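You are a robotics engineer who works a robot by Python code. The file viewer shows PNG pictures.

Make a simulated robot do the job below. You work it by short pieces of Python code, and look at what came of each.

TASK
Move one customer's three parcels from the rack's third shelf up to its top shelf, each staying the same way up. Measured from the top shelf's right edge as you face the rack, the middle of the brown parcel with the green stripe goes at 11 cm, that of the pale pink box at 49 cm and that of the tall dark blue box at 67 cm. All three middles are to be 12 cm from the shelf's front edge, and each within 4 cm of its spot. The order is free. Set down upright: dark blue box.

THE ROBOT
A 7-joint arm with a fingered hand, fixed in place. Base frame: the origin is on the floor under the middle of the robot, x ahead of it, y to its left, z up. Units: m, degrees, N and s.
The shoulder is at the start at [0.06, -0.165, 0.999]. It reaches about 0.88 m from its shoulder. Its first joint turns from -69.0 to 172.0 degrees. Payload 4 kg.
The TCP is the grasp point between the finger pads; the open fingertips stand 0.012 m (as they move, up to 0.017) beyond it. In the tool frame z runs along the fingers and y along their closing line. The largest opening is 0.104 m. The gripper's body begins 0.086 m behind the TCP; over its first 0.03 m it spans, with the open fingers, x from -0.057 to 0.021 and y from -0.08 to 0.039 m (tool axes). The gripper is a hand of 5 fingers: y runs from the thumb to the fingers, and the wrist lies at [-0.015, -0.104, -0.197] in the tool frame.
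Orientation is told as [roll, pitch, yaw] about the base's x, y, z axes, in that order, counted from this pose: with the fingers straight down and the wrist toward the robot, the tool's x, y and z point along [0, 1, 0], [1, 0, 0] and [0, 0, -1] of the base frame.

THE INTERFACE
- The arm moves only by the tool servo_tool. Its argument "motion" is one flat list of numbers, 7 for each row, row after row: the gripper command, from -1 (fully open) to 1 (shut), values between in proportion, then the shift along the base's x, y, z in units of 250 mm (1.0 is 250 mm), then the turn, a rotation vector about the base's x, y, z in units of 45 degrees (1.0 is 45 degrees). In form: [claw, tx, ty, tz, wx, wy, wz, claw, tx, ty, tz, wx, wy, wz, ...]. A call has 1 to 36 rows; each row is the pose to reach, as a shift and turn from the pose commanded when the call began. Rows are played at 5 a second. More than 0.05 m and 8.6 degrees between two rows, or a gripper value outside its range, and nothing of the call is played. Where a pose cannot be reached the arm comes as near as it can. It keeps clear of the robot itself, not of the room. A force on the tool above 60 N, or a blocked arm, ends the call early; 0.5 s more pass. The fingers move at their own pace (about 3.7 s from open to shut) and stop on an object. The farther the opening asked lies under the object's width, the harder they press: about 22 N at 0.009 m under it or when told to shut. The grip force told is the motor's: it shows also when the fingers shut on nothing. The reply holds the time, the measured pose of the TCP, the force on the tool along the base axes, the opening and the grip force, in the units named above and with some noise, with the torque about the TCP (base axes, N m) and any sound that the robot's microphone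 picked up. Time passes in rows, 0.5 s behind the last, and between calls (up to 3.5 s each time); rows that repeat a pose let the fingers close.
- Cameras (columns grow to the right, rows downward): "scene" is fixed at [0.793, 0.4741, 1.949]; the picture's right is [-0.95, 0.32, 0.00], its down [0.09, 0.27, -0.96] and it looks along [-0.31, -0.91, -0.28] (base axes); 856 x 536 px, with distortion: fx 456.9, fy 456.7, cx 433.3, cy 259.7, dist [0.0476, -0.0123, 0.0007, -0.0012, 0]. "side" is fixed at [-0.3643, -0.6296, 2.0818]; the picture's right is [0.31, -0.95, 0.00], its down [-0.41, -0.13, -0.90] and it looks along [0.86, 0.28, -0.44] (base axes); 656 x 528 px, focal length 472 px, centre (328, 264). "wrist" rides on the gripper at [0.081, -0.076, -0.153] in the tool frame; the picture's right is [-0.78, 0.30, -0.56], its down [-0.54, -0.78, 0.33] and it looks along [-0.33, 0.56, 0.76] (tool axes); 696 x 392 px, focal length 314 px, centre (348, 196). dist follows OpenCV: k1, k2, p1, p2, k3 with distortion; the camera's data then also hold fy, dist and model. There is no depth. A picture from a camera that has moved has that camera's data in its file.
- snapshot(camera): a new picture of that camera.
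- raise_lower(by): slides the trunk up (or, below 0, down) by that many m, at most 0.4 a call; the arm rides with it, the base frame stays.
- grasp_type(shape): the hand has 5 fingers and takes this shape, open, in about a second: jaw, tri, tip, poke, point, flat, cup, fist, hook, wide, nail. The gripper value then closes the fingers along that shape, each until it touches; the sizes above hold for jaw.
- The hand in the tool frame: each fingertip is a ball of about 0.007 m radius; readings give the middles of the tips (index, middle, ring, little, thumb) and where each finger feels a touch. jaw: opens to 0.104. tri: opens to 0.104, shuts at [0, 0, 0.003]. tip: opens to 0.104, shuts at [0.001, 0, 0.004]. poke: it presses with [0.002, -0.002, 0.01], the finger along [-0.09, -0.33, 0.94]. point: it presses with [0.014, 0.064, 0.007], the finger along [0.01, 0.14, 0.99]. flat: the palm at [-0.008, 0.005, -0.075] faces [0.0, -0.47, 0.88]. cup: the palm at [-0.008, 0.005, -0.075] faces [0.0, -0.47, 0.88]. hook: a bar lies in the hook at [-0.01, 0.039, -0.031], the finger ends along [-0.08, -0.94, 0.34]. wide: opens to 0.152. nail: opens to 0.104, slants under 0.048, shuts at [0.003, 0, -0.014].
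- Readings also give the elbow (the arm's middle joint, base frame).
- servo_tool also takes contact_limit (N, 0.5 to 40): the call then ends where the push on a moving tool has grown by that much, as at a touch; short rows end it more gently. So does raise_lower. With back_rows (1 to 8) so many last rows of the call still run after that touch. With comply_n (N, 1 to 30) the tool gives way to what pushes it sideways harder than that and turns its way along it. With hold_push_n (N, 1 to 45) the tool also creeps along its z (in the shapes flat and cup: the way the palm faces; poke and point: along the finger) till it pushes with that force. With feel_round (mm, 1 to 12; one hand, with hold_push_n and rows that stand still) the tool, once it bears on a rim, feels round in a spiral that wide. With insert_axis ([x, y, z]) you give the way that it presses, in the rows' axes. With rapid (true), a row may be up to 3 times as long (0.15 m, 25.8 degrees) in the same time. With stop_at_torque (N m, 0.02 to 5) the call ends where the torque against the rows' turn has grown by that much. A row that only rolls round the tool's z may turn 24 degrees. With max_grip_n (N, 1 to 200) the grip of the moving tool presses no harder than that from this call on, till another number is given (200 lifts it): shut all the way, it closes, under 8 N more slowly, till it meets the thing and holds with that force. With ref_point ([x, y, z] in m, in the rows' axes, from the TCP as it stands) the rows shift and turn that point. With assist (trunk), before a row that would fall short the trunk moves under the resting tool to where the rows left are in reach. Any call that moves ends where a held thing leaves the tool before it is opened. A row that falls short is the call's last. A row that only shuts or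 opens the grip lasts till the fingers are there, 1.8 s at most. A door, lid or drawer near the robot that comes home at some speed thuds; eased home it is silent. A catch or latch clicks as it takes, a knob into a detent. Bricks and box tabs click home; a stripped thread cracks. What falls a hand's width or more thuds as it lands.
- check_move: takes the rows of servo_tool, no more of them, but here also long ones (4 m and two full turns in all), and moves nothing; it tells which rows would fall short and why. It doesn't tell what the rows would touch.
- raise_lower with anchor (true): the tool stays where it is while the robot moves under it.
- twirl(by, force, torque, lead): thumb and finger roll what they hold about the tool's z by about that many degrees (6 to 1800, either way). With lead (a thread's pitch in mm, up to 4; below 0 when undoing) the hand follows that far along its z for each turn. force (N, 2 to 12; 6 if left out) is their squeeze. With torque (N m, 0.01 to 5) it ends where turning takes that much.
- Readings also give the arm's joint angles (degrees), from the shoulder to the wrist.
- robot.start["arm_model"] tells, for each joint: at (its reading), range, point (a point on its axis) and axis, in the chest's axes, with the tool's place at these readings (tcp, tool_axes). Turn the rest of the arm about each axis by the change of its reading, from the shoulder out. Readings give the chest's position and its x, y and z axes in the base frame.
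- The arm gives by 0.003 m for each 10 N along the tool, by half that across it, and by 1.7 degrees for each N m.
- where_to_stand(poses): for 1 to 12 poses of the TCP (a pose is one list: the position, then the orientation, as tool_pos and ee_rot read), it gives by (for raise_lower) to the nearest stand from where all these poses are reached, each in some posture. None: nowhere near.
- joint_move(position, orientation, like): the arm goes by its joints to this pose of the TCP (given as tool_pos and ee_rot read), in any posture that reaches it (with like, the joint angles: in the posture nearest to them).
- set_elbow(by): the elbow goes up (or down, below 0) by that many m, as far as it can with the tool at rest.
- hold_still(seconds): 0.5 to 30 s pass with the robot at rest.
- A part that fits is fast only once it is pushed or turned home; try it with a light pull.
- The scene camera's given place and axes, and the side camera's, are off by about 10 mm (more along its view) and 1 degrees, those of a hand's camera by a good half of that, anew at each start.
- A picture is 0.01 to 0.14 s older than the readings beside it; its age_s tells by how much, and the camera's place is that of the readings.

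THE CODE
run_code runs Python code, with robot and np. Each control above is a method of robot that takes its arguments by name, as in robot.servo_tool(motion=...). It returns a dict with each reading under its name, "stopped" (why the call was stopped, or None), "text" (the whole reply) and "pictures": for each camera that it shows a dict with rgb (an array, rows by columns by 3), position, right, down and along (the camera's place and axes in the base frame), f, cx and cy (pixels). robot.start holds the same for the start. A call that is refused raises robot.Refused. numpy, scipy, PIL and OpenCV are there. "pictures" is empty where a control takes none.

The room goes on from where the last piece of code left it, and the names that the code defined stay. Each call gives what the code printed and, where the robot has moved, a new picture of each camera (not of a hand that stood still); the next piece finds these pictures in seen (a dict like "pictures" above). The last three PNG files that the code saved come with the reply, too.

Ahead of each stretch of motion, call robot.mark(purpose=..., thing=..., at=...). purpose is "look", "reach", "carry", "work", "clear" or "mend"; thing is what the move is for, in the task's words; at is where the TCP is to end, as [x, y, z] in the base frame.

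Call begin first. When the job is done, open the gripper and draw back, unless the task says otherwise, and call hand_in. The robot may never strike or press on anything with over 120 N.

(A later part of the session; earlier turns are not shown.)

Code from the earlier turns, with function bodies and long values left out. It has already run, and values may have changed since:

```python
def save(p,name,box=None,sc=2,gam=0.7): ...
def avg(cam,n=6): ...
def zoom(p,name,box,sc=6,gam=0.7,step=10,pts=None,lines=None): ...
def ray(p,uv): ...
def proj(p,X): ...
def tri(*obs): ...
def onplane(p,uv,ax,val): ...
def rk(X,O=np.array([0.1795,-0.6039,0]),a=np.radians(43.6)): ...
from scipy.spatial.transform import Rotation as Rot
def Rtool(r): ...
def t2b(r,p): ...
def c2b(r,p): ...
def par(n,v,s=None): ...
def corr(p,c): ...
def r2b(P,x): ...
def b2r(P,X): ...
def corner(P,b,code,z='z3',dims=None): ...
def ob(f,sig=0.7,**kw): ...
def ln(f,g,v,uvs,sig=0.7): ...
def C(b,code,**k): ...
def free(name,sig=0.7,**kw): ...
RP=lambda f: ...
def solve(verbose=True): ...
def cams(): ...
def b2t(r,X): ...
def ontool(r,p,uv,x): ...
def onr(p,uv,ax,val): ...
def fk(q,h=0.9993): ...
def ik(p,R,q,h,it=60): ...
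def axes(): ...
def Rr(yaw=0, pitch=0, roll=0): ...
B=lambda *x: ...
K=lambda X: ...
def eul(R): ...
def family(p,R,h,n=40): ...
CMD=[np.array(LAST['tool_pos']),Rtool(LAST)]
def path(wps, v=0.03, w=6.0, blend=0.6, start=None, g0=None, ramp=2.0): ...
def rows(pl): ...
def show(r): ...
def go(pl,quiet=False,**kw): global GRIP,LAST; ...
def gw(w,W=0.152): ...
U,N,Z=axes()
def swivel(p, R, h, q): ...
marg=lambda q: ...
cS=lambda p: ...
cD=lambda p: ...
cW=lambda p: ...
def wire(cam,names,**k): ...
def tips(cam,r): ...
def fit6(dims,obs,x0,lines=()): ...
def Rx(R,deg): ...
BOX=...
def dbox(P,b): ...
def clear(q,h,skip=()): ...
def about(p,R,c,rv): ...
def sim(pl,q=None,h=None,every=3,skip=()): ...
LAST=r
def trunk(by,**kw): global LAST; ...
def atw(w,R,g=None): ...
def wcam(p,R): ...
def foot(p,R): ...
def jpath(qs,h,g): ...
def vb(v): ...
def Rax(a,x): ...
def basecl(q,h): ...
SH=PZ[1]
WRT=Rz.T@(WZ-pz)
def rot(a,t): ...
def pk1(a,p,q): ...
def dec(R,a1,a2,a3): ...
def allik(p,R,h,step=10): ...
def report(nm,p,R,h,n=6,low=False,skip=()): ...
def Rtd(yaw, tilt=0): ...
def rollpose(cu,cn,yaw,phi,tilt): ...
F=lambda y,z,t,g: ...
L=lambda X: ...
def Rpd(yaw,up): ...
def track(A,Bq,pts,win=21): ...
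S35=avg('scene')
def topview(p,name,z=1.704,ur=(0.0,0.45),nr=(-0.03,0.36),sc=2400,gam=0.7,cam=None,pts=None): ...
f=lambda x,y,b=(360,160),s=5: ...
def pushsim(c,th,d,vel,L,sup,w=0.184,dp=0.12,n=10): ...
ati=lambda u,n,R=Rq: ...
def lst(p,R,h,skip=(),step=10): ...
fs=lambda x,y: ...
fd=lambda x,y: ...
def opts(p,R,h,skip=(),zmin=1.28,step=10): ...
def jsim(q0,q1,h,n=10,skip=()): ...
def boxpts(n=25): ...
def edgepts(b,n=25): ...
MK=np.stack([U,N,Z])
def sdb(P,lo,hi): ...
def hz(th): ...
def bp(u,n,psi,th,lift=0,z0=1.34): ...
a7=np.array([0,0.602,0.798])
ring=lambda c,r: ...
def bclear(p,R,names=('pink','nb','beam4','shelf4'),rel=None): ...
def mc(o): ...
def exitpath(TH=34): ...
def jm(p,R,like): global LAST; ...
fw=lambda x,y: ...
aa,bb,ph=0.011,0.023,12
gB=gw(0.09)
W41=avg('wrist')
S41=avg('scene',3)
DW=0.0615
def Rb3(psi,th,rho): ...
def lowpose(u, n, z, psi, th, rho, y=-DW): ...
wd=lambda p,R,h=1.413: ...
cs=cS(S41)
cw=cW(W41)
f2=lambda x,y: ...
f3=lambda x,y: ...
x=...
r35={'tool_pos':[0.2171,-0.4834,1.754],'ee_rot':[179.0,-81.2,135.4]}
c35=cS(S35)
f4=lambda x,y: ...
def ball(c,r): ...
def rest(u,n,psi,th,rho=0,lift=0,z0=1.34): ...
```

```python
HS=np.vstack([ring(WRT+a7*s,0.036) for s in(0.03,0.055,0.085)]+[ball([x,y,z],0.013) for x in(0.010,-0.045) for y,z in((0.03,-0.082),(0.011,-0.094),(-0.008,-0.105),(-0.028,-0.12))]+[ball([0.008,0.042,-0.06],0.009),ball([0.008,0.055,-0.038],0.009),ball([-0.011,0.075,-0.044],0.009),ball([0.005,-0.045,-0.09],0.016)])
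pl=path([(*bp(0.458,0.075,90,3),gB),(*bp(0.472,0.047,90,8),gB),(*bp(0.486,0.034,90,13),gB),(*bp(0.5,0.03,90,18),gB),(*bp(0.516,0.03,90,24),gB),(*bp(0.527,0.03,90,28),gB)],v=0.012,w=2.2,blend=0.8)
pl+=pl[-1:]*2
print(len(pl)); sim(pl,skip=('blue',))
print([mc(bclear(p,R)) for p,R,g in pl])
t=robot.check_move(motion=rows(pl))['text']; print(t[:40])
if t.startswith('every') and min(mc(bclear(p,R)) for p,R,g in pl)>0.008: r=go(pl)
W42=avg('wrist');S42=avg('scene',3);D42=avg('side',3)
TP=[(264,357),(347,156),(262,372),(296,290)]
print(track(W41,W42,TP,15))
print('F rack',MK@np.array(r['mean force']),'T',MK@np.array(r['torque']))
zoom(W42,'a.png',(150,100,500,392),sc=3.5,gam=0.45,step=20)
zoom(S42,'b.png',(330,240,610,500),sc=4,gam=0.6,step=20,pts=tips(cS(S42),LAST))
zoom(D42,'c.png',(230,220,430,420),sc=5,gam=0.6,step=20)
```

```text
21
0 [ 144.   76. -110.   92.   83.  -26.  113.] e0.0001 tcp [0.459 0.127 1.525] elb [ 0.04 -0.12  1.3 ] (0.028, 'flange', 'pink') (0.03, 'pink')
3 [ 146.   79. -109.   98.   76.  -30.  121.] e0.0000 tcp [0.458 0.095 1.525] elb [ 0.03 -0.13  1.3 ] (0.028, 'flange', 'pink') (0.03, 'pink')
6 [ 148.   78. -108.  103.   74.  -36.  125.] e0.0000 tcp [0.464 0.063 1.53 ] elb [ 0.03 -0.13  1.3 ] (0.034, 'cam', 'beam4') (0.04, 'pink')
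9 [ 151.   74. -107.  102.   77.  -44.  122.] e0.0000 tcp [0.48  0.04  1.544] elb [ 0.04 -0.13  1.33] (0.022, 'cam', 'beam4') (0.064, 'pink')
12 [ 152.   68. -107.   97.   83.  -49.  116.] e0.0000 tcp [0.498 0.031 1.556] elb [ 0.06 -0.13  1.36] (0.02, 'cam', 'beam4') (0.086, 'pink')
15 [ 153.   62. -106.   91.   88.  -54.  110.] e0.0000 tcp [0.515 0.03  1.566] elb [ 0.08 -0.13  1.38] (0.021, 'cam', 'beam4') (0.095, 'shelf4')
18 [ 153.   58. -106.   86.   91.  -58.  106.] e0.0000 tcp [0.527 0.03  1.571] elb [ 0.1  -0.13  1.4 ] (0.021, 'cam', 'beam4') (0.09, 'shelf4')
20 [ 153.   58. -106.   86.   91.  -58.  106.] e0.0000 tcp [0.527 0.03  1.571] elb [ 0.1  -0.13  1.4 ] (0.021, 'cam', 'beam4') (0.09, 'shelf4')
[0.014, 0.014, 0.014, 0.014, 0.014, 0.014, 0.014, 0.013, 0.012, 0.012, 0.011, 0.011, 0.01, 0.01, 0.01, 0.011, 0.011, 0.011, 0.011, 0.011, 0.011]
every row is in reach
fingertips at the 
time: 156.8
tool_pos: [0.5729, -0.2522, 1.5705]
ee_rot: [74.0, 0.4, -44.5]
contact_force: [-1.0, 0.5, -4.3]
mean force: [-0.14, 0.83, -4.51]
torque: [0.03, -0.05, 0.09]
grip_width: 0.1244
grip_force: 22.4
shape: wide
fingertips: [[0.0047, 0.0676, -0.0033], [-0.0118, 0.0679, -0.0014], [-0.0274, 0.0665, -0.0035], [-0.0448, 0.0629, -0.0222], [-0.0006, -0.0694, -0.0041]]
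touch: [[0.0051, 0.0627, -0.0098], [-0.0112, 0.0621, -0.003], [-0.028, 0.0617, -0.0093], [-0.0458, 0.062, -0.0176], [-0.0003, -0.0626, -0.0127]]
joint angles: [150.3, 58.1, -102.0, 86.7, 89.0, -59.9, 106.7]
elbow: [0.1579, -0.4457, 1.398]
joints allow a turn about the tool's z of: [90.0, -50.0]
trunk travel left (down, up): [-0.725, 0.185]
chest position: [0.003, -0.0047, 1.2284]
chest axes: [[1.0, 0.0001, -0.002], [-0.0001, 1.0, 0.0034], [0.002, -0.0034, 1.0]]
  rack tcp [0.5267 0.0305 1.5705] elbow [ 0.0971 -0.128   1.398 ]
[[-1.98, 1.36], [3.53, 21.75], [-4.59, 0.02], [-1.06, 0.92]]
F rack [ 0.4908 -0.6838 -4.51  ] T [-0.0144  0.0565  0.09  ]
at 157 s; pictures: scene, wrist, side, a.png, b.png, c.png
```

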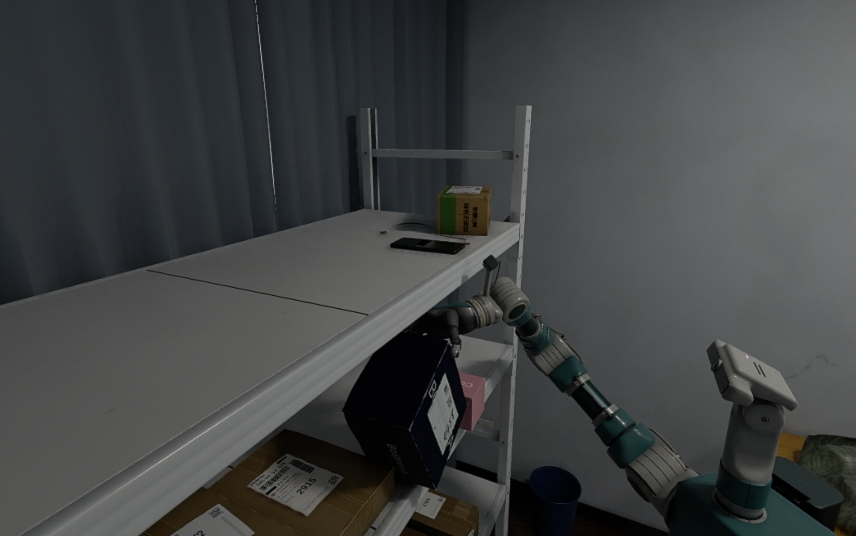

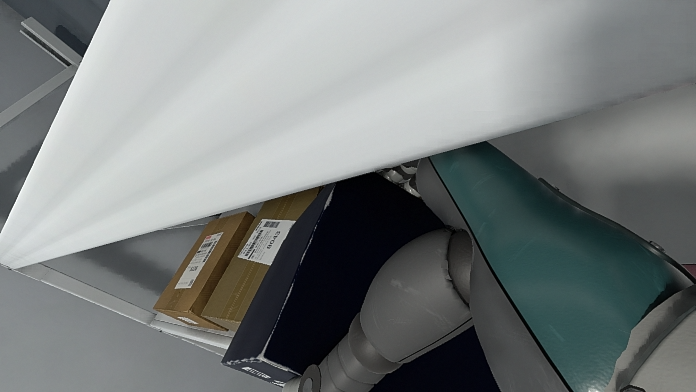

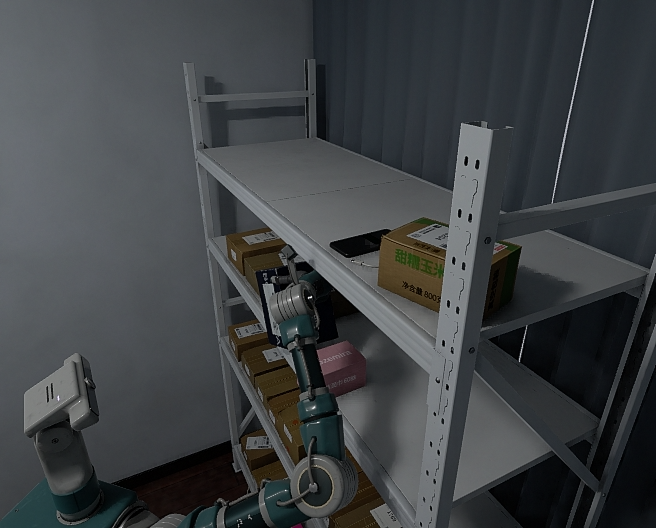

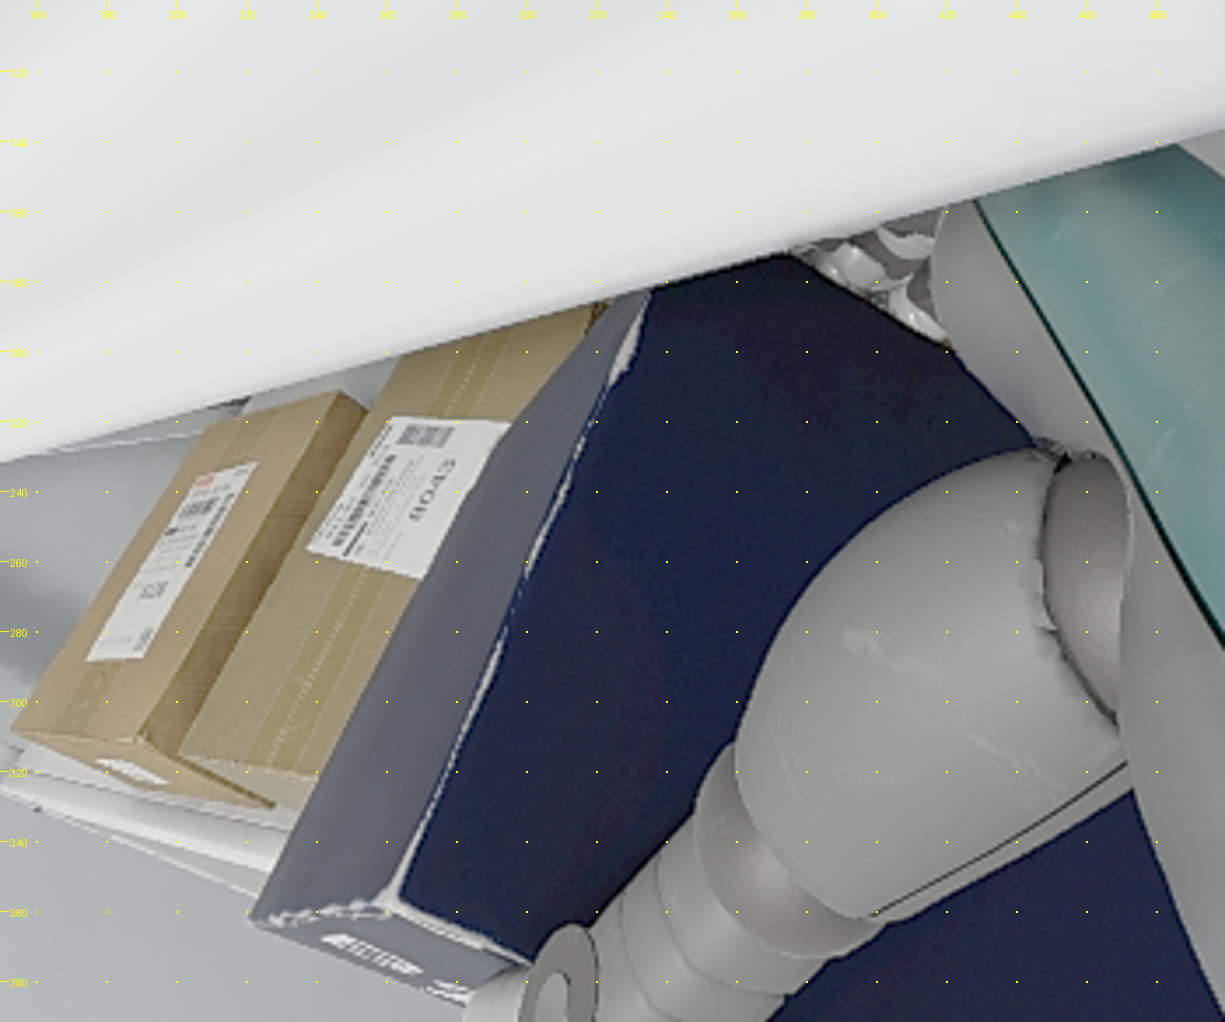

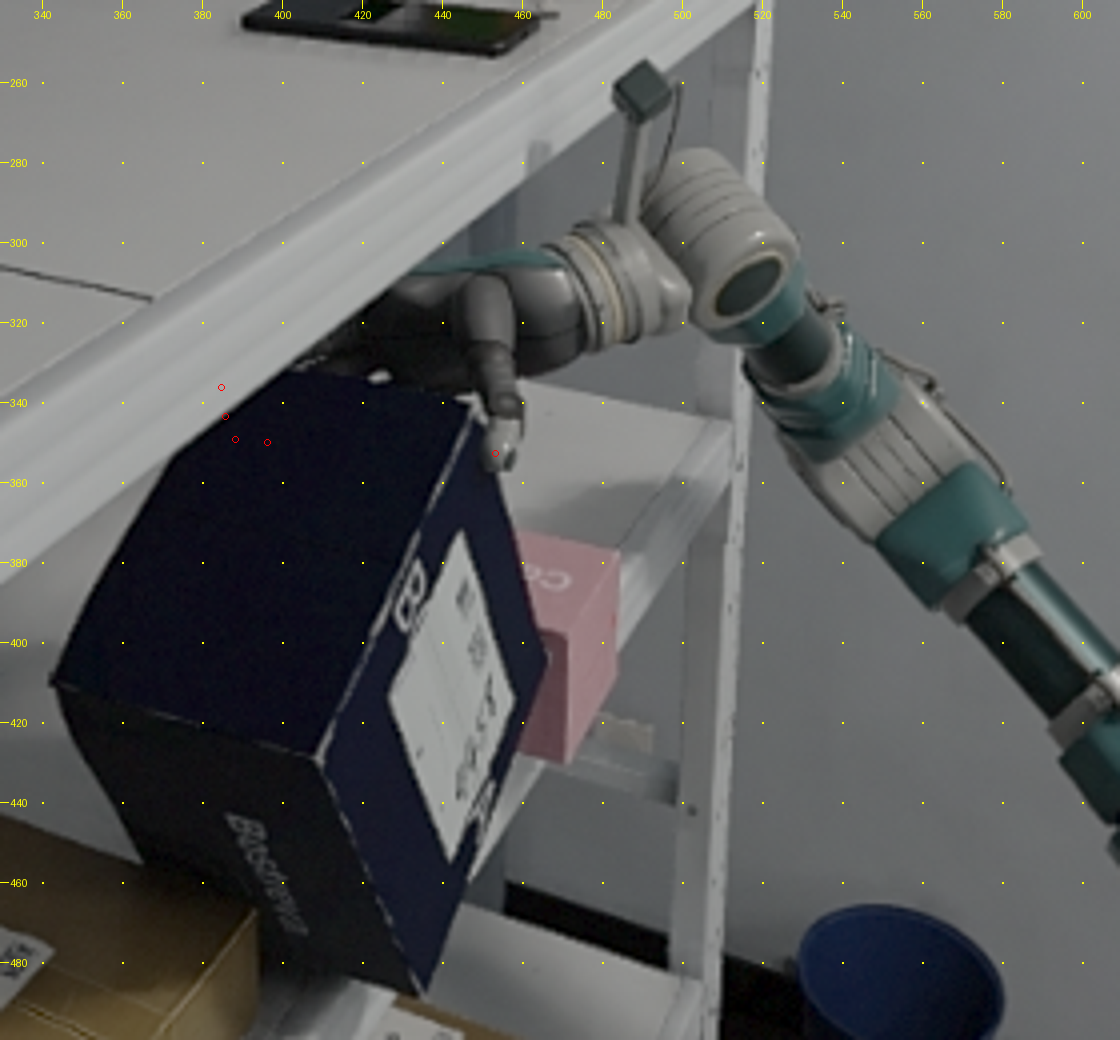

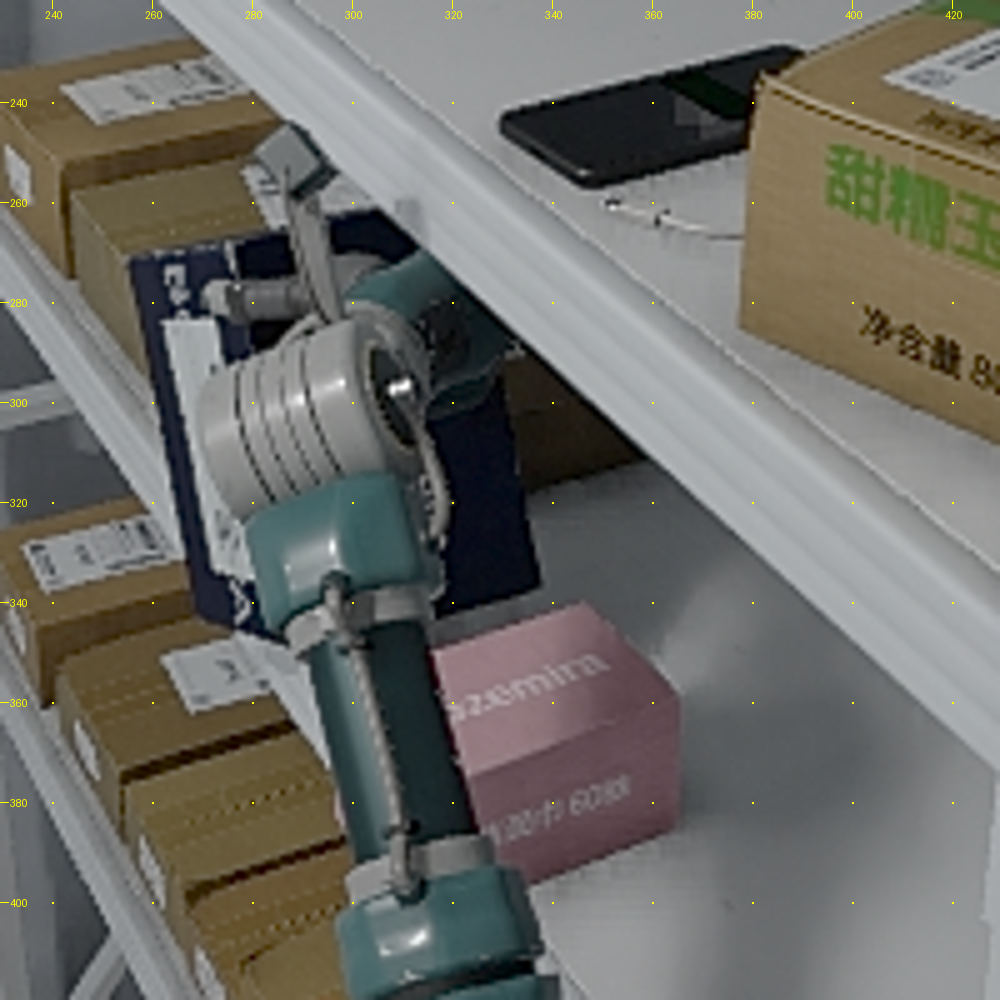

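```python
def intool(x,r,dims=(0.17,0.123,0.2)):
    w,d,h=dims; Rx_=Rot.from_rotvec(x[3:])
    c={k:b2t(r,B(x[:3]+Rx_.apply([w/2*(1 if k[2]=='L' else -1),d/2*(1 if k[1]=='B' else -1),h/2*(1 if k[0]=='T' else -1)]))) for k in('TFR','TBR','BFR','BBR','TFL','BFL','BBL')}
    for k in c: print('  tool',k,np.round(c[k],4))
    for s in 'FB':
        a,b=c['T'+s+'R'],c['B'+s+'R']; print('  edge',s,'at x=0',np.round(a+(b-a)*(-a[0])/(b-a)[0],4),'rel pitch %.1f'%np.degrees(np.arctan2((a-b)[2],(a-b)[0])))
    return c
r41={'tool_pos':[0.5956,-0.3708,1.5243],'ee_rot':[98.8,-0.2,-44.5]}
intool(x,r41)
cs=cS(S42);cw=cW(W42);cd=cD(D42)
f5=lambda x,y:f(x,y,(330,240),4); f6=lambda x,y:f(x,y,(230,220),5)
x42=fit6((0.17,0.123,0.2),[(cs,'TFL',f5(319,761)),(cs,'TFR',f5(476,401)),(cs,'BFR',f5(548,659)),(cs,'BFL',f5(425,998)),(cs,'TBL',f5(48,683)),(cw,'TFR',f3(394,901)),(cw,'TFL',f3(249,921)),(cd,'TFL',f6(129,258)),(cd,'BBR',f6(541,585)),(cd,'BFL',f6(195,617))],[0.55,0.03,1.47,0,0.49,0],lines=[(cw,'TBR','BBR',f3(783,254)),(cw,'TBR','BBR',f3(945,344)),(cw,'TBR','TFR',f3(648,300))])
c42=intool(x42,LAST); r42=LAST
print(track(W41,W42,[(329,202),(312,238),(301,262),(294,280),(266,345)],13))
```

```text
tool TFR [ 0.0231 -0.0603 -0.0068]
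  tool TBR [ 0.0227  0.0627 -0.0044]
  tool BFR [-0.1728 -0.0603 -0.0471]
  tool BBR [-0.1732  0.0627 -0.0447]
  tool TFL [-0.0111 -0.0636  0.1597]
  tool BFL [-0.207  -0.0636  0.1194]
  tool BBL [-0.2075  0.0594  0.1217]
  edge F at x=0 [ 0.     -0.0603 -0.0115] rel pitch 11.6
  edge B at x=0 [ 0.      0.0627 -0.0091] rel pitch 11.6
centre [0.5595 0.0266 1.4685] rot(u,n,z) [-0.9834 26.2336 -1.5126] rms 0.6832127299034072
  BFL [ 0.5902 -0.0385  1.3426]
  BFR [ 0.4377 -0.0335  1.4177]
  BBL [0.5928 0.0845 1.3399]
  BBR [0.4404 0.0895 1.4149]
  tool TFR [ 0.0251 -0.062  -0.0075]
  tool TBR [ 0.0238  0.061  -0.0049]
  tool BFR [-0.1717 -0.0632 -0.043 ]
  tool BBR [-0.173   0.0597 -0.0405]
  tool TFL [-0.0051 -0.0658  0.1598]
  tool BFL [-0.2019 -0.067   0.1242]
  tool BBL [-0.2032  0.0559  0.1268]
  edge F at x=0 [ 0.     -0.0621 -0.012 ] rel pitch 10.2
  edge B at x=0 [ 0.      0.0608 -0.0092] rel pitch 10.2
[[-0.22, 1.8], [4.62, -12.6], [23.29, -52.14], [-1.14, 1.07], [-1.83, 1.36]]
at 157 s; pictures: none, as the robot has not moved
```

```python
BOX['phone']=([0.295,0.028,1.702],[0.388,0.185,1.713])
BOX['brown']=([0.005,0.022,1.702],[0.22,0.192,1.797])
q=np.array(LAST['joint angles'],float)
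for h in np.linspace(1.228,1.413,10):
    q,e=ik(CMD[0],CMD[1],q,h); 
    print(round(h,3),np.round(q),np.round(K(fk(q,h)[2][3]),2),clear(q,h,('blue',)))
def hang(u,n,z,psi,th,rho): return B(u,n,z),Rb3(psi,th-ph,rho)
p1=path([(*rest(0.538,0.018,87,34,5,0.003),gB),(*rest(0.544,0.004,83,38,11,0.003),gB),(*rest(0.548,-0.007,79,41,16,0.004),gB),(*rest(0.551,-0.015,76,43,20,0.007),gB)],v=0.008,w=2.2)
print(K(p1[-1][0]))
td=lowpose(0.48,0.03,1.712,75,43,20); print(K(td[0]),wd(*td))
p2=path([(*hang(0.56,-0.05,1.60,76,43,20),gB),(*hang(0.60,-0.19,1.68,78,43,20),gB),(*hang(0.53,-0.20,1.95,76,43,20),gB),(*hang(0.51,-0.17,1.975,75,43,20),gB),(*td,gB)],start=p1[-1][:2],v=0.02)
sim(p1+p2,q,1.413,skip=('blue',))
print([mc(bclear(p,R)) for p,R,g in p1+p2])
```

```text
1.228 [ 150.   58. -102.   86.   89.  -59.  106.] [ 0.1  -0.13  1.4 ] (0.021, 'cam', 'beam4')
1.249 [ 149.   60. -103.   90.   87.  -58.  108.] [ 0.09 -0.13  1.41] (0.021, 'cam', 'beam4')
1.269 [ 148.   63. -104.   94.   85.  -57.  110.] [ 0.08 -0.12  1.41] (0.021, 'cam', 'beam4')
1.29 [ 148.   65. -105.   97.   83.  -55.  112.] [ 0.08 -0.12  1.42] (0.021, 'cam', 'beam4')
1.31 [ 147.   67. -106.  101.   81.  -54.  114.] [ 0.07 -0.12  1.43] (0.021, 'cam', 'beam4')
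1.331 [ 146.   69. -106.  104.   78.  -53.  116.] [ 0.06 -0.12  1.44] (0.021, 'cam', 'beam4')
1.351 [ 145.   71. -107.  107.   76.  -51.  118.] [ 0.06 -0.12  1.45] (0.021, 'cam', 'beam4')
1.372 [ 144.   73. -108.  109.   73.  -50.  120.] [ 0.05 -0.12  1.46] (0.021, 'cam', 'beam4')
1.392 [ 142.   75. -109.  112.   70.  -49.  122.] [ 0.05 -0.12  1.47] (0.021, 'cam', 'beam4')
1.413 [ 141.   77. -110.  114.   67.  -47.  124.] [ 0.04 -0.12  1.48] (0.021, 'cam', 'beam4')
[ 0.551  -0.015   1.5914]
[0.4904 0.0084 1.9566] 0.6484200865253145
0 [ 141.   76. -110.  114.   67.  -48.  124.] e0.0000 tcp [0.528 0.029 1.572] elb [ 0.04 -0.12  1.49] (0.021, 'flange', 'beam4') (0.089, 'shelf4')
3 [ 142.   73. -110.  115.   64.  -53.  124.] e0.0000 tcp [0.535 0.021 1.578] elb [ 0.05 -0.12  1.5 ] (0.019, 'flange', 'beam4') (0.076, 'shelf4')
6 [ 144.   69. -110.  117.   60.  -59.  126.] e0.0000 tcp [0.541 0.011 1.583] elb [ 0.07 -0.12  1.52] (0.03, 'flange', 'beam4') (0.065, 'shelf4')
9 [ 145.   66. -111.  119.   56.  -66.  129.] e0.0000 tcp [0.545 0.    1.586] elb [ 0.08 -0.12  1.54] (0.046, 'flange', 'beam4') (0.055, 'shelf4')
12 [ 146.   62. -111.  120.   53.  -72.  131.] e0.0000 tcp [ 0.549 -0.009  1.589] elb [ 0.09 -0.12  1.56] (0.064, 'flange', 'beam4') (0.046, 'shelf4')
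15 [ 147.   59. -112.  121.   52.  -77.  132.] e0.0000 tcp [ 0.551 -0.015  1.591] elb [ 0.1  -0.12  1.57] (0.075, 'flange', 'beam4') (0.039, 'shelf4')
18 [ 149.   55. -110.  122.   55.  -81.  135.] e0.0000 tcp [ 0.561 -0.051  1.602] elb [ 0.12 -0.13  1.59] (0.084, 'elbow', 'beam4') (0.011, 'beam4')
21 [ 152.   48. -106.  121.   61.  -86.  137.] e0.0000 tcp [ 0.575 -0.101  1.629] elb [ 0.14 -0.14  1.62] (0.079, 'elbow', 'beam4') (0.02, 'beam4')
24 [ 154.   41. -102.  118.   67.  -90.  139.] e0.0000 tcp [ 0.589 -0.151  1.658] elb [ 0.16 -0.17  1.66] (0.093, 'elbow', 'beam4') (0.065, 'beam4')
27 [157.  35. -99. 113.  73. -92. 138.] e0.0000 tcp [ 0.596 -0.19   1.693] elb [ 0.18 -0.19  1.68] (0.117, 'elbow', 'beam4') (0.103, 'beam4')
30 [160.  34. -97. 104.  76. -93. 129.] e0.0000 tcp [ 0.582 -0.193  1.749] elb [ 0.18 -0.2   1.69] (0.131, 'elbow', 'beam4') (0.121, 'beam4')
33 [163.  31. -95.  93.  78. -94. 120.] e0.0000 tcp [ 0.567 -0.195  1.806] elb [ 0.18 -0.22  1.7 ] (0.149, 'elbow', 'beam4') (0.157, 'beam4')
36 [166.  27. -94.  80.  80. -95. 111.] e0.0000 tcp [ 0.553 -0.197  1.863] elb [ 0.19 -0.24  1.72] (0.17, 'elbow', 'beam4') (0.2, 'beam4')
39 [168.  21. -94.  64.  80. -95. 101.] e0.0000 tcp [ 0.538 -0.199  1.92 ] elb [ 0.2  -0.27  1.73] (0.2, 'elbow', 'beam4') (0.249, 'beam4')
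42 [168.  16. -94.  47.  80. -94.  89.] e0.0000 tcp [ 0.517 -0.181  1.965] elb [ 0.22 -0.3   1.74] (0.224, 'elbow', 'beam4') (0.282, 'beam4')
45 [166.  18. -95.  43.  78. -90.  84.] e0.0000 tcp [ 0.505 -0.128  1.971] elb [ 0.22 -0.28  1.73] (0.206, 'elbow', 'beam4') (0.271, 'beam4')
48 [163.  21. -96.  40.  78. -86.  79.] e0.0000 tcp [ 0.499 -0.069  1.965] elb [ 0.22 -0.26  1.72] (0.182, 'elbow', 'beam4') (0.254, 'phone')
51 [159.  21. -96.  33.  78. -81.  73.] e0.0000 tcp [ 0.493 -0.011  1.959] elb [ 0.23 -0.24  1.72] (0.166, 'elbow', 'beam4') (0.24, 'phone')
53 [158.  21. -96.  30.  78. -79.  70.] e0.0001 tcp [0.49  0.008 1.957] elb [ 0.24 -0.24  1.71] (0.163, 'elbow', 'beam4') (0.236, 'brown')
[0.011, 0.012, 0.013, 0.015, 0.011, 0.009, 0.008, 0.005, 0.003, 0.002, -0.0, -0.001, 0.001, 0.002, 0.002, 0.001, 0.001, 0.003, 0.002, 0.006, 0.022, 0.031, 0.04, 0.049, 0.059, 0.069, 0.076, 0.077, 0.075, 0.072, 0.07, 0.068, 0.066, 0.064, 0.063, 0.061, 0.061, 0.062, 0.063, 0.065, 0.072, 0.077, 0.077, 0.075, 0.069, 0.06, 0.051, 0.042, 0.034, 0.025, 0.016, 0.011, 0.01, 0.009]
at 157 s; pictures: none, as the robot has not moved
```

```python
for psi,th,rho,lift in((86,31,3,0),(80,33,6,0),(73,35,10,0),(66,37,14,0),(62,39,18,0),(60,41,20,0),(60,43,20,0.006),(55,43,20,0.006),(66,43,20,0.006)):
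    s=''
    for n in(0.025,0.015,0.005,-0.005,-0.015):
        best=max((mc(bclear(*rest(u,n,psi,th,rho,lift),names=('pink','nb'))),u) for u in np.arange(0.51,0.57,0.002))
        p,R=rest(best[1],n,psi,th,rho,lift)
        s+=' |n%.3f:%3d@%.3f hand%3d c%.3f'%(n,best[0]*1000,best[1],1000*bclear(p,R)['hand'][0],K(p+Rb3(psi,th,rho)@[bb-0.2,-DW,0.17-aa])[1])
    print(psi,th,rho,lift,s)
# beam's lower front edge from the wrist picture
cw=cW(W42)
for uv in((200,218),(300,191.5),(430,157),(600,111)): print(onr(cw,uv,2,1.651),onr(cw,uv,1,0.003))
print(K(cw['position']))
```

```text
86 31 3 0  |n0.025: 13@0.532 hand 20 c-0.021 |n0.015: 13@0.532 hand 21 c-0.031 |n0.005: 13@0.534 hand 24 c-0.041 |n-0.005: 13@0.534 hand 25 c-0.051 |n-0.015: 13@0.534 hand 28 c-0.061
80 33 6 0  |n0.025: 16@0.532 hand 15 c-0.005 |n0.015: 16@0.534 hand 17 c-0.015 |n0.005: 16@0.536 hand 19 c-0.025 |n-0.005: 16@0.538 hand 22 c-0.035 |n-0.015: 16@0.540 hand 23 c-0.045
73 35 10 0  |n0.025: 18@0.532 hand  8 c0.015 |n0.015: 19@0.534 hand 10 c0.005 |n0.005: 19@0.538 hand 12 c-0.005 |n-0.005: 19@0.540 hand 15 c-0.015 |n-0.015: 19@0.544 hand 19 c-0.025
66 37 14 0  |n0.025: 18@0.538 hand  4 c0.031 |n0.015: 18@0.538 hand  4 c0.021 |n0.005: 20@0.538 hand  6 c0.011 |n-0.005: 20@0.542 hand 12 c0.001 |n-0.015: 21@0.546 hand 21 c-0.009
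62 39 18 0  |n0.025: 21@0.544 hand  0 c0.044 |n0.015: 21@0.544 hand  2 c0.034 |n0.005: 21@0.544 hand  7 c0.024 |n-0.005: 21@0.544 hand 12 c0.014 |n-0.015: 22@0.548 hand 16 c0.004
60 41 20 0  |n0.025: 21@0.550 hand -2 c0.047 |n0.015: 21@0.550 hand  1 c0.037 |n0.005: 21@0.550 hand  9 c0.027 |n-0.005: 21@0.550 hand 10 c0.017 |n-0.015: 21@0.552 hand 15 c0.007
60 43 20 0.006  |n0.025: 25@0.554 hand -9 c0.043 |n0.015: 25@0.554 hand -2 c0.033 |n0.005: 25@0.554 hand  2 c0.023 |n-0.005: 25@0.554 hand  3 c0.013 |n-0.015: 24@0.556 hand 10 c0.003
55 43 20 0.006  |n0.025: 24@0.558 hand -4 c0.042 |n0.015: 23@0.560 hand  2 c0.032 |n0.005: 24@0.558 hand  2 c0.022 |n-0.005: 24@0.558 hand  6 c0.012 |n-0.015: 22@0.558 hand 11 c0.002
66 43 20 0.006  |n0.025: 27@0.548 hand-10 c0.045 |n0.015: 27@0.548 hand -6 c0.035 |n0.005: 27@0.548 hand  0 c0.025 |n-0.005: 28@0.548 hand  2 c0.015 |n-0.015: 28@0.552 hand  6 c0.005
[0.5255 0.003  1.651 ] [0.5253 0.003  1.651 ]
[0.466  0.0028 1.651 ] [0.4663 0.003  1.6508]
[0.4281 0.0026 1.651 ] [0.4283 0.003  1.6507]
[0.4024 0.0027 1.651 ] [0.4024 0.003  1.6507]
[ 0.403  -0.0408  1.688 ]
at 157 s; pictures: none, as the robot has not moved
```

```python
r=trunk(0.185,anchor=True)
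W43=avg('wrist');S43=avg('scene',3)
TP=[(262,358),(258,372),(329,204),(293,281),(264,346)]
print(track(W42,W43,TP,15))
p1=path([(*rest(0.532,0.024,86,31,3,0.001),gB),(*rest(0.534,0.017,80,33,6,0.001),gB),(*rest(0.537,0.008,74,35,10,0.002),gB),(*rest(0.541,-0.002,68,37,14,0.002),gB),(*rest(0.545,-0.009,64,39,17,0.003),gB),(*rest(0.552,-0.014,62,41.5,20,0.006),gB)],v=0.008,w=2.5)
sim(p1,skip=('blue',))
print([mc(bclear(p,R)) for p,R,g in p1]); print(K(CMD[0]))
```

```text
time: 160.0
tool_pos: [0.573, -0.2524, 1.5703]
ee_rot: [73.9, 0.2, -44.5]
contact_force: [-0.3, -0.2, -3.4]
torque: [-0.05, 0.01, 0.03]
grip_width: 0.1244
grip_force: 22.0
shape: wide
fingertips: [[0.0047, 0.0676, -0.0033], [-0.011, 0.0673, -0.0019], [-0.0278, 0.0672, -0.0026], [-0.0444, 0.0623, -0.0236], [-0.0006, -0.0694, -0.0041]]
touch: [[0.0058, 0.0625, -0.0087], [-0.0108, 0.0621, -0.0025], [-0.0282, 0.0616, -0.0101], [-0.0432, 0.0616, -0.0175], [0.0006, -0.0643, -0.0121]]
joint angles: [141.2, 76.5, -110.1, 115.2, 66.9, -48.1, 124.3]
elbow: [0.1254, -0.4903, 1.4841]
trunk travel left (down, up): [-0.91, 0.0]
chest position: [0.0021, -0.005, 1.4154]
chest axes: [[1.0, 0.0, -0.0016], [0.0, 1.0, 0.0036], [0.0016, -0.0036, 1.0]]
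  rack tcp [0.5266 0.0307 1.5703] elbow [ 0.0426 -0.1197  1.4841]
[[-0.57, 0.37], [0.27, 0.95], [-0.64, 0.15], [-0.82, 0.65], [-0.32, -0.34]]
0 [ 141.   76. -110.  115.   66.  -48.  124.] e0.0001 tcp [0.528 0.029 1.571] elb [ 0.04 -0.12  1.49] (0.021, 'flange', 'beam4') (0.089, 'shelf4')
3 [ 142.   73. -110.  117.   60.  -55.  129.] e0.0000 tcp [0.532 0.023 1.577] elb [ 0.05 -0.12  1.5 ] (0.025, 'flange', 'beam4') (0.079, 'shelf4')
6 [ 143.   69. -110.  119.   54.  -64.  135.] e0.0000 tcp [0.535 0.015 1.58 ] elb [ 0.07 -0.11  1.52] (0.04, 'flange', 'beam4') (0.07, 'shelf4')
9 [ 144.   64. -111.  121.   51.  -73.  139.] e0.0000 tcp [0.538 0.006 1.584] elb [ 0.09 -0.11  1.54] (0.057, 'flange', 'beam4') (0.06, 'shelf4')
12 [ 145.   59. -112.  122.   49.  -82.  143.] e0.0000 tcp [ 0.542 -0.003  1.586] elb [ 0.11 -0.12  1.57] (0.076, 'flange', 'beam4') (0.052, 'shelf4')
15 [ 146.   52. -113.  121.   49.  -90.  144.] e0.0000 tcp [ 0.548 -0.011  1.59 ] elb [ 0.14 -0.12  1.6 ] (0.078, 'elbow', 'beam4') (0.041, 'beam4')
17 [ 146.   50. -113.  120.   50.  -92.  143.] e0.0000 tcp [ 0.552 -0.014  1.591] elb [ 0.15 -0.12  1.6 ] (0.075, 'elbow', 'beam4') (0.035, 'beam4')
[0.011, 0.01, 0.013, 0.014, 0.016, 0.017, 0.014, 0.012, 0.011, 0.009, 0.007, 0.006, 0.007, 0.011, 0.01, 0.008, 0.008, 0.009]
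[0.527  0.03   1.5709]
at 160 s; pictures: scene, wrist, side
```

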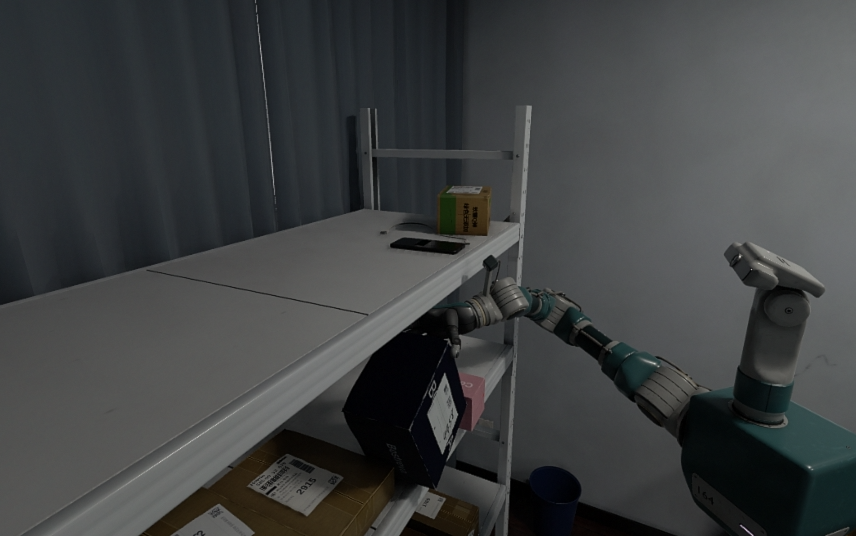

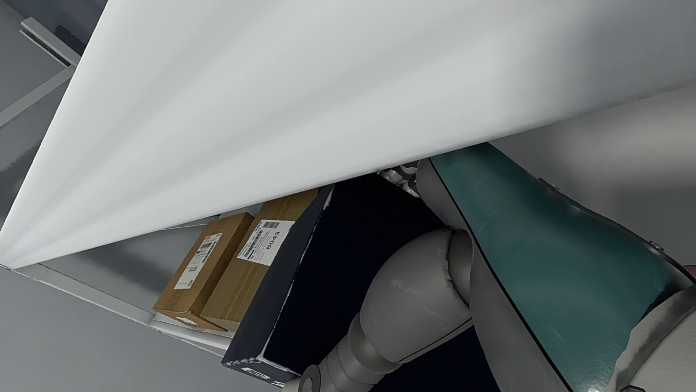

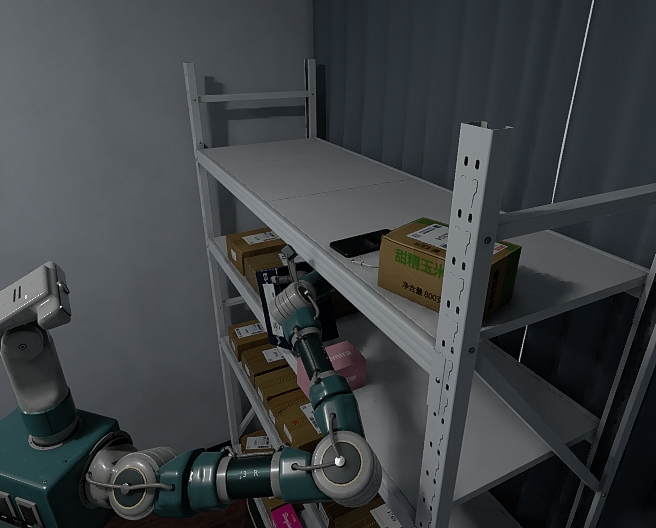

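```python
p1=path([(*rest(0.533,0.022,84,32,2,-0.0005),gB),(*rest(0.537,0.012,77,35,5,-0.001),gB),(*rest(0.541,0.0,70,38,9,-0.001),gB),(*rest(0.547,-0.008,65,40.5,13,-0.001),gB),(*rest(0.551,-0.013,62,42,17,0.0),gB),(*rest(0.554,-0.015,62,43,20,0.006),gB)],v=0.006,w=2.5)
p1+=p1[-1:]*3
cl=[mc(bclear(p,R)) for p,R,g in p1]; print(cl)
t=robot.check_move(motion=rows(p1))['text']; print(t[:40])
if t.startswith('every') and min(cl)>=0.004:
    r=go(p1)
    W44=avg('wrist');S44=avg('scene',3);D44=avg('side',3)
    print(track(W43,W44,TP,15))
    print('F rack',MK@np.array(r['mean force']),'T tool',Rtool(r).T@np.array(r['torque']))
    zoom(W44,'a.png',(150,100,500,392),sc=3.5,gam=0.45,step=20)
    zoom(S44,'b.png',(330,240,610,500),sc=4,gam=0.6,step=20,pts=tips(cS(S44),LAST))
    zoom(D44,'c.png',(200,220,400,420),sc=5,gam=0.6,step=20)
```

```text
[0.01, 0.009, 0.01, 0.011, 0.013, 0.013, 0.014, 0.015, 0.014, 0.013, 0.012, 0.011, 0.011, 0.013, 0.017, 0.015, 0.012, 0.01, 0.009, 0.009, 0.009, 0.009]
every row is in reach
fingertips at the 
time: 164.7
tool_pos: [0.5591, -0.201, 1.5897]
ee_rot: [58.8, -19.8, -72.7]
contact_force: [-0.3, -0.9, -6.7]
mean force: [0.1, 0.03, -7.04]
torque: [0.22, 0.07, 0.0]
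grip_width: 0.1244
grip_force: 22.1
shape: wide
fingertips: [[0.0056, 0.0683, -0.0031], [-0.0115, 0.0681, -0.0019], [-0.0283, 0.0663, -0.003], [-0.0438, 0.061, -0.0224], [-0.0008, -0.0704, -0.0045]]
touch: [[0.0057, 0.0629, -0.0071], [-0.0109, 0.063, -0.0018], [-0.0276, 0.0631, -0.0118], [-0.0434, 0.0607, -0.0185], [-0.0013, -0.0628, -0.0128]]
joint angles: [147.7, 48.2, -113.8, 119.5, 52.3, -92.9, 143.3]
elbow: [0.1935, -0.4058, 1.6133]
joints allow a turn about the tool's z of: [50.0, -90.0]
trunk travel left (down, up): [-0.91, 0.0]
chest position: [0.0035, -0.0052, 1.4148]
chest axes: [[1.0, -0.0001, -0.0027], [0.0001, 1.0, 0.0031], [0.0027, -0.0031, 1.0]]
  rack tcp [ 0.5534 -0.0154  1.5897] elbow [ 0.1505 -0.1308  1.6133]
[[4.42, 1.12], [7.29, 4.02], [0.69, 1.92], [2.43, 1.8], [3.96, 0.93]]
F rack [ 0.0917  0.0499 -7.04  ] T tool [ 0.12   -0.0013  0.1972]
at 165 s; pictures: scene, wrist, side, a.png, b.png, c.png
```

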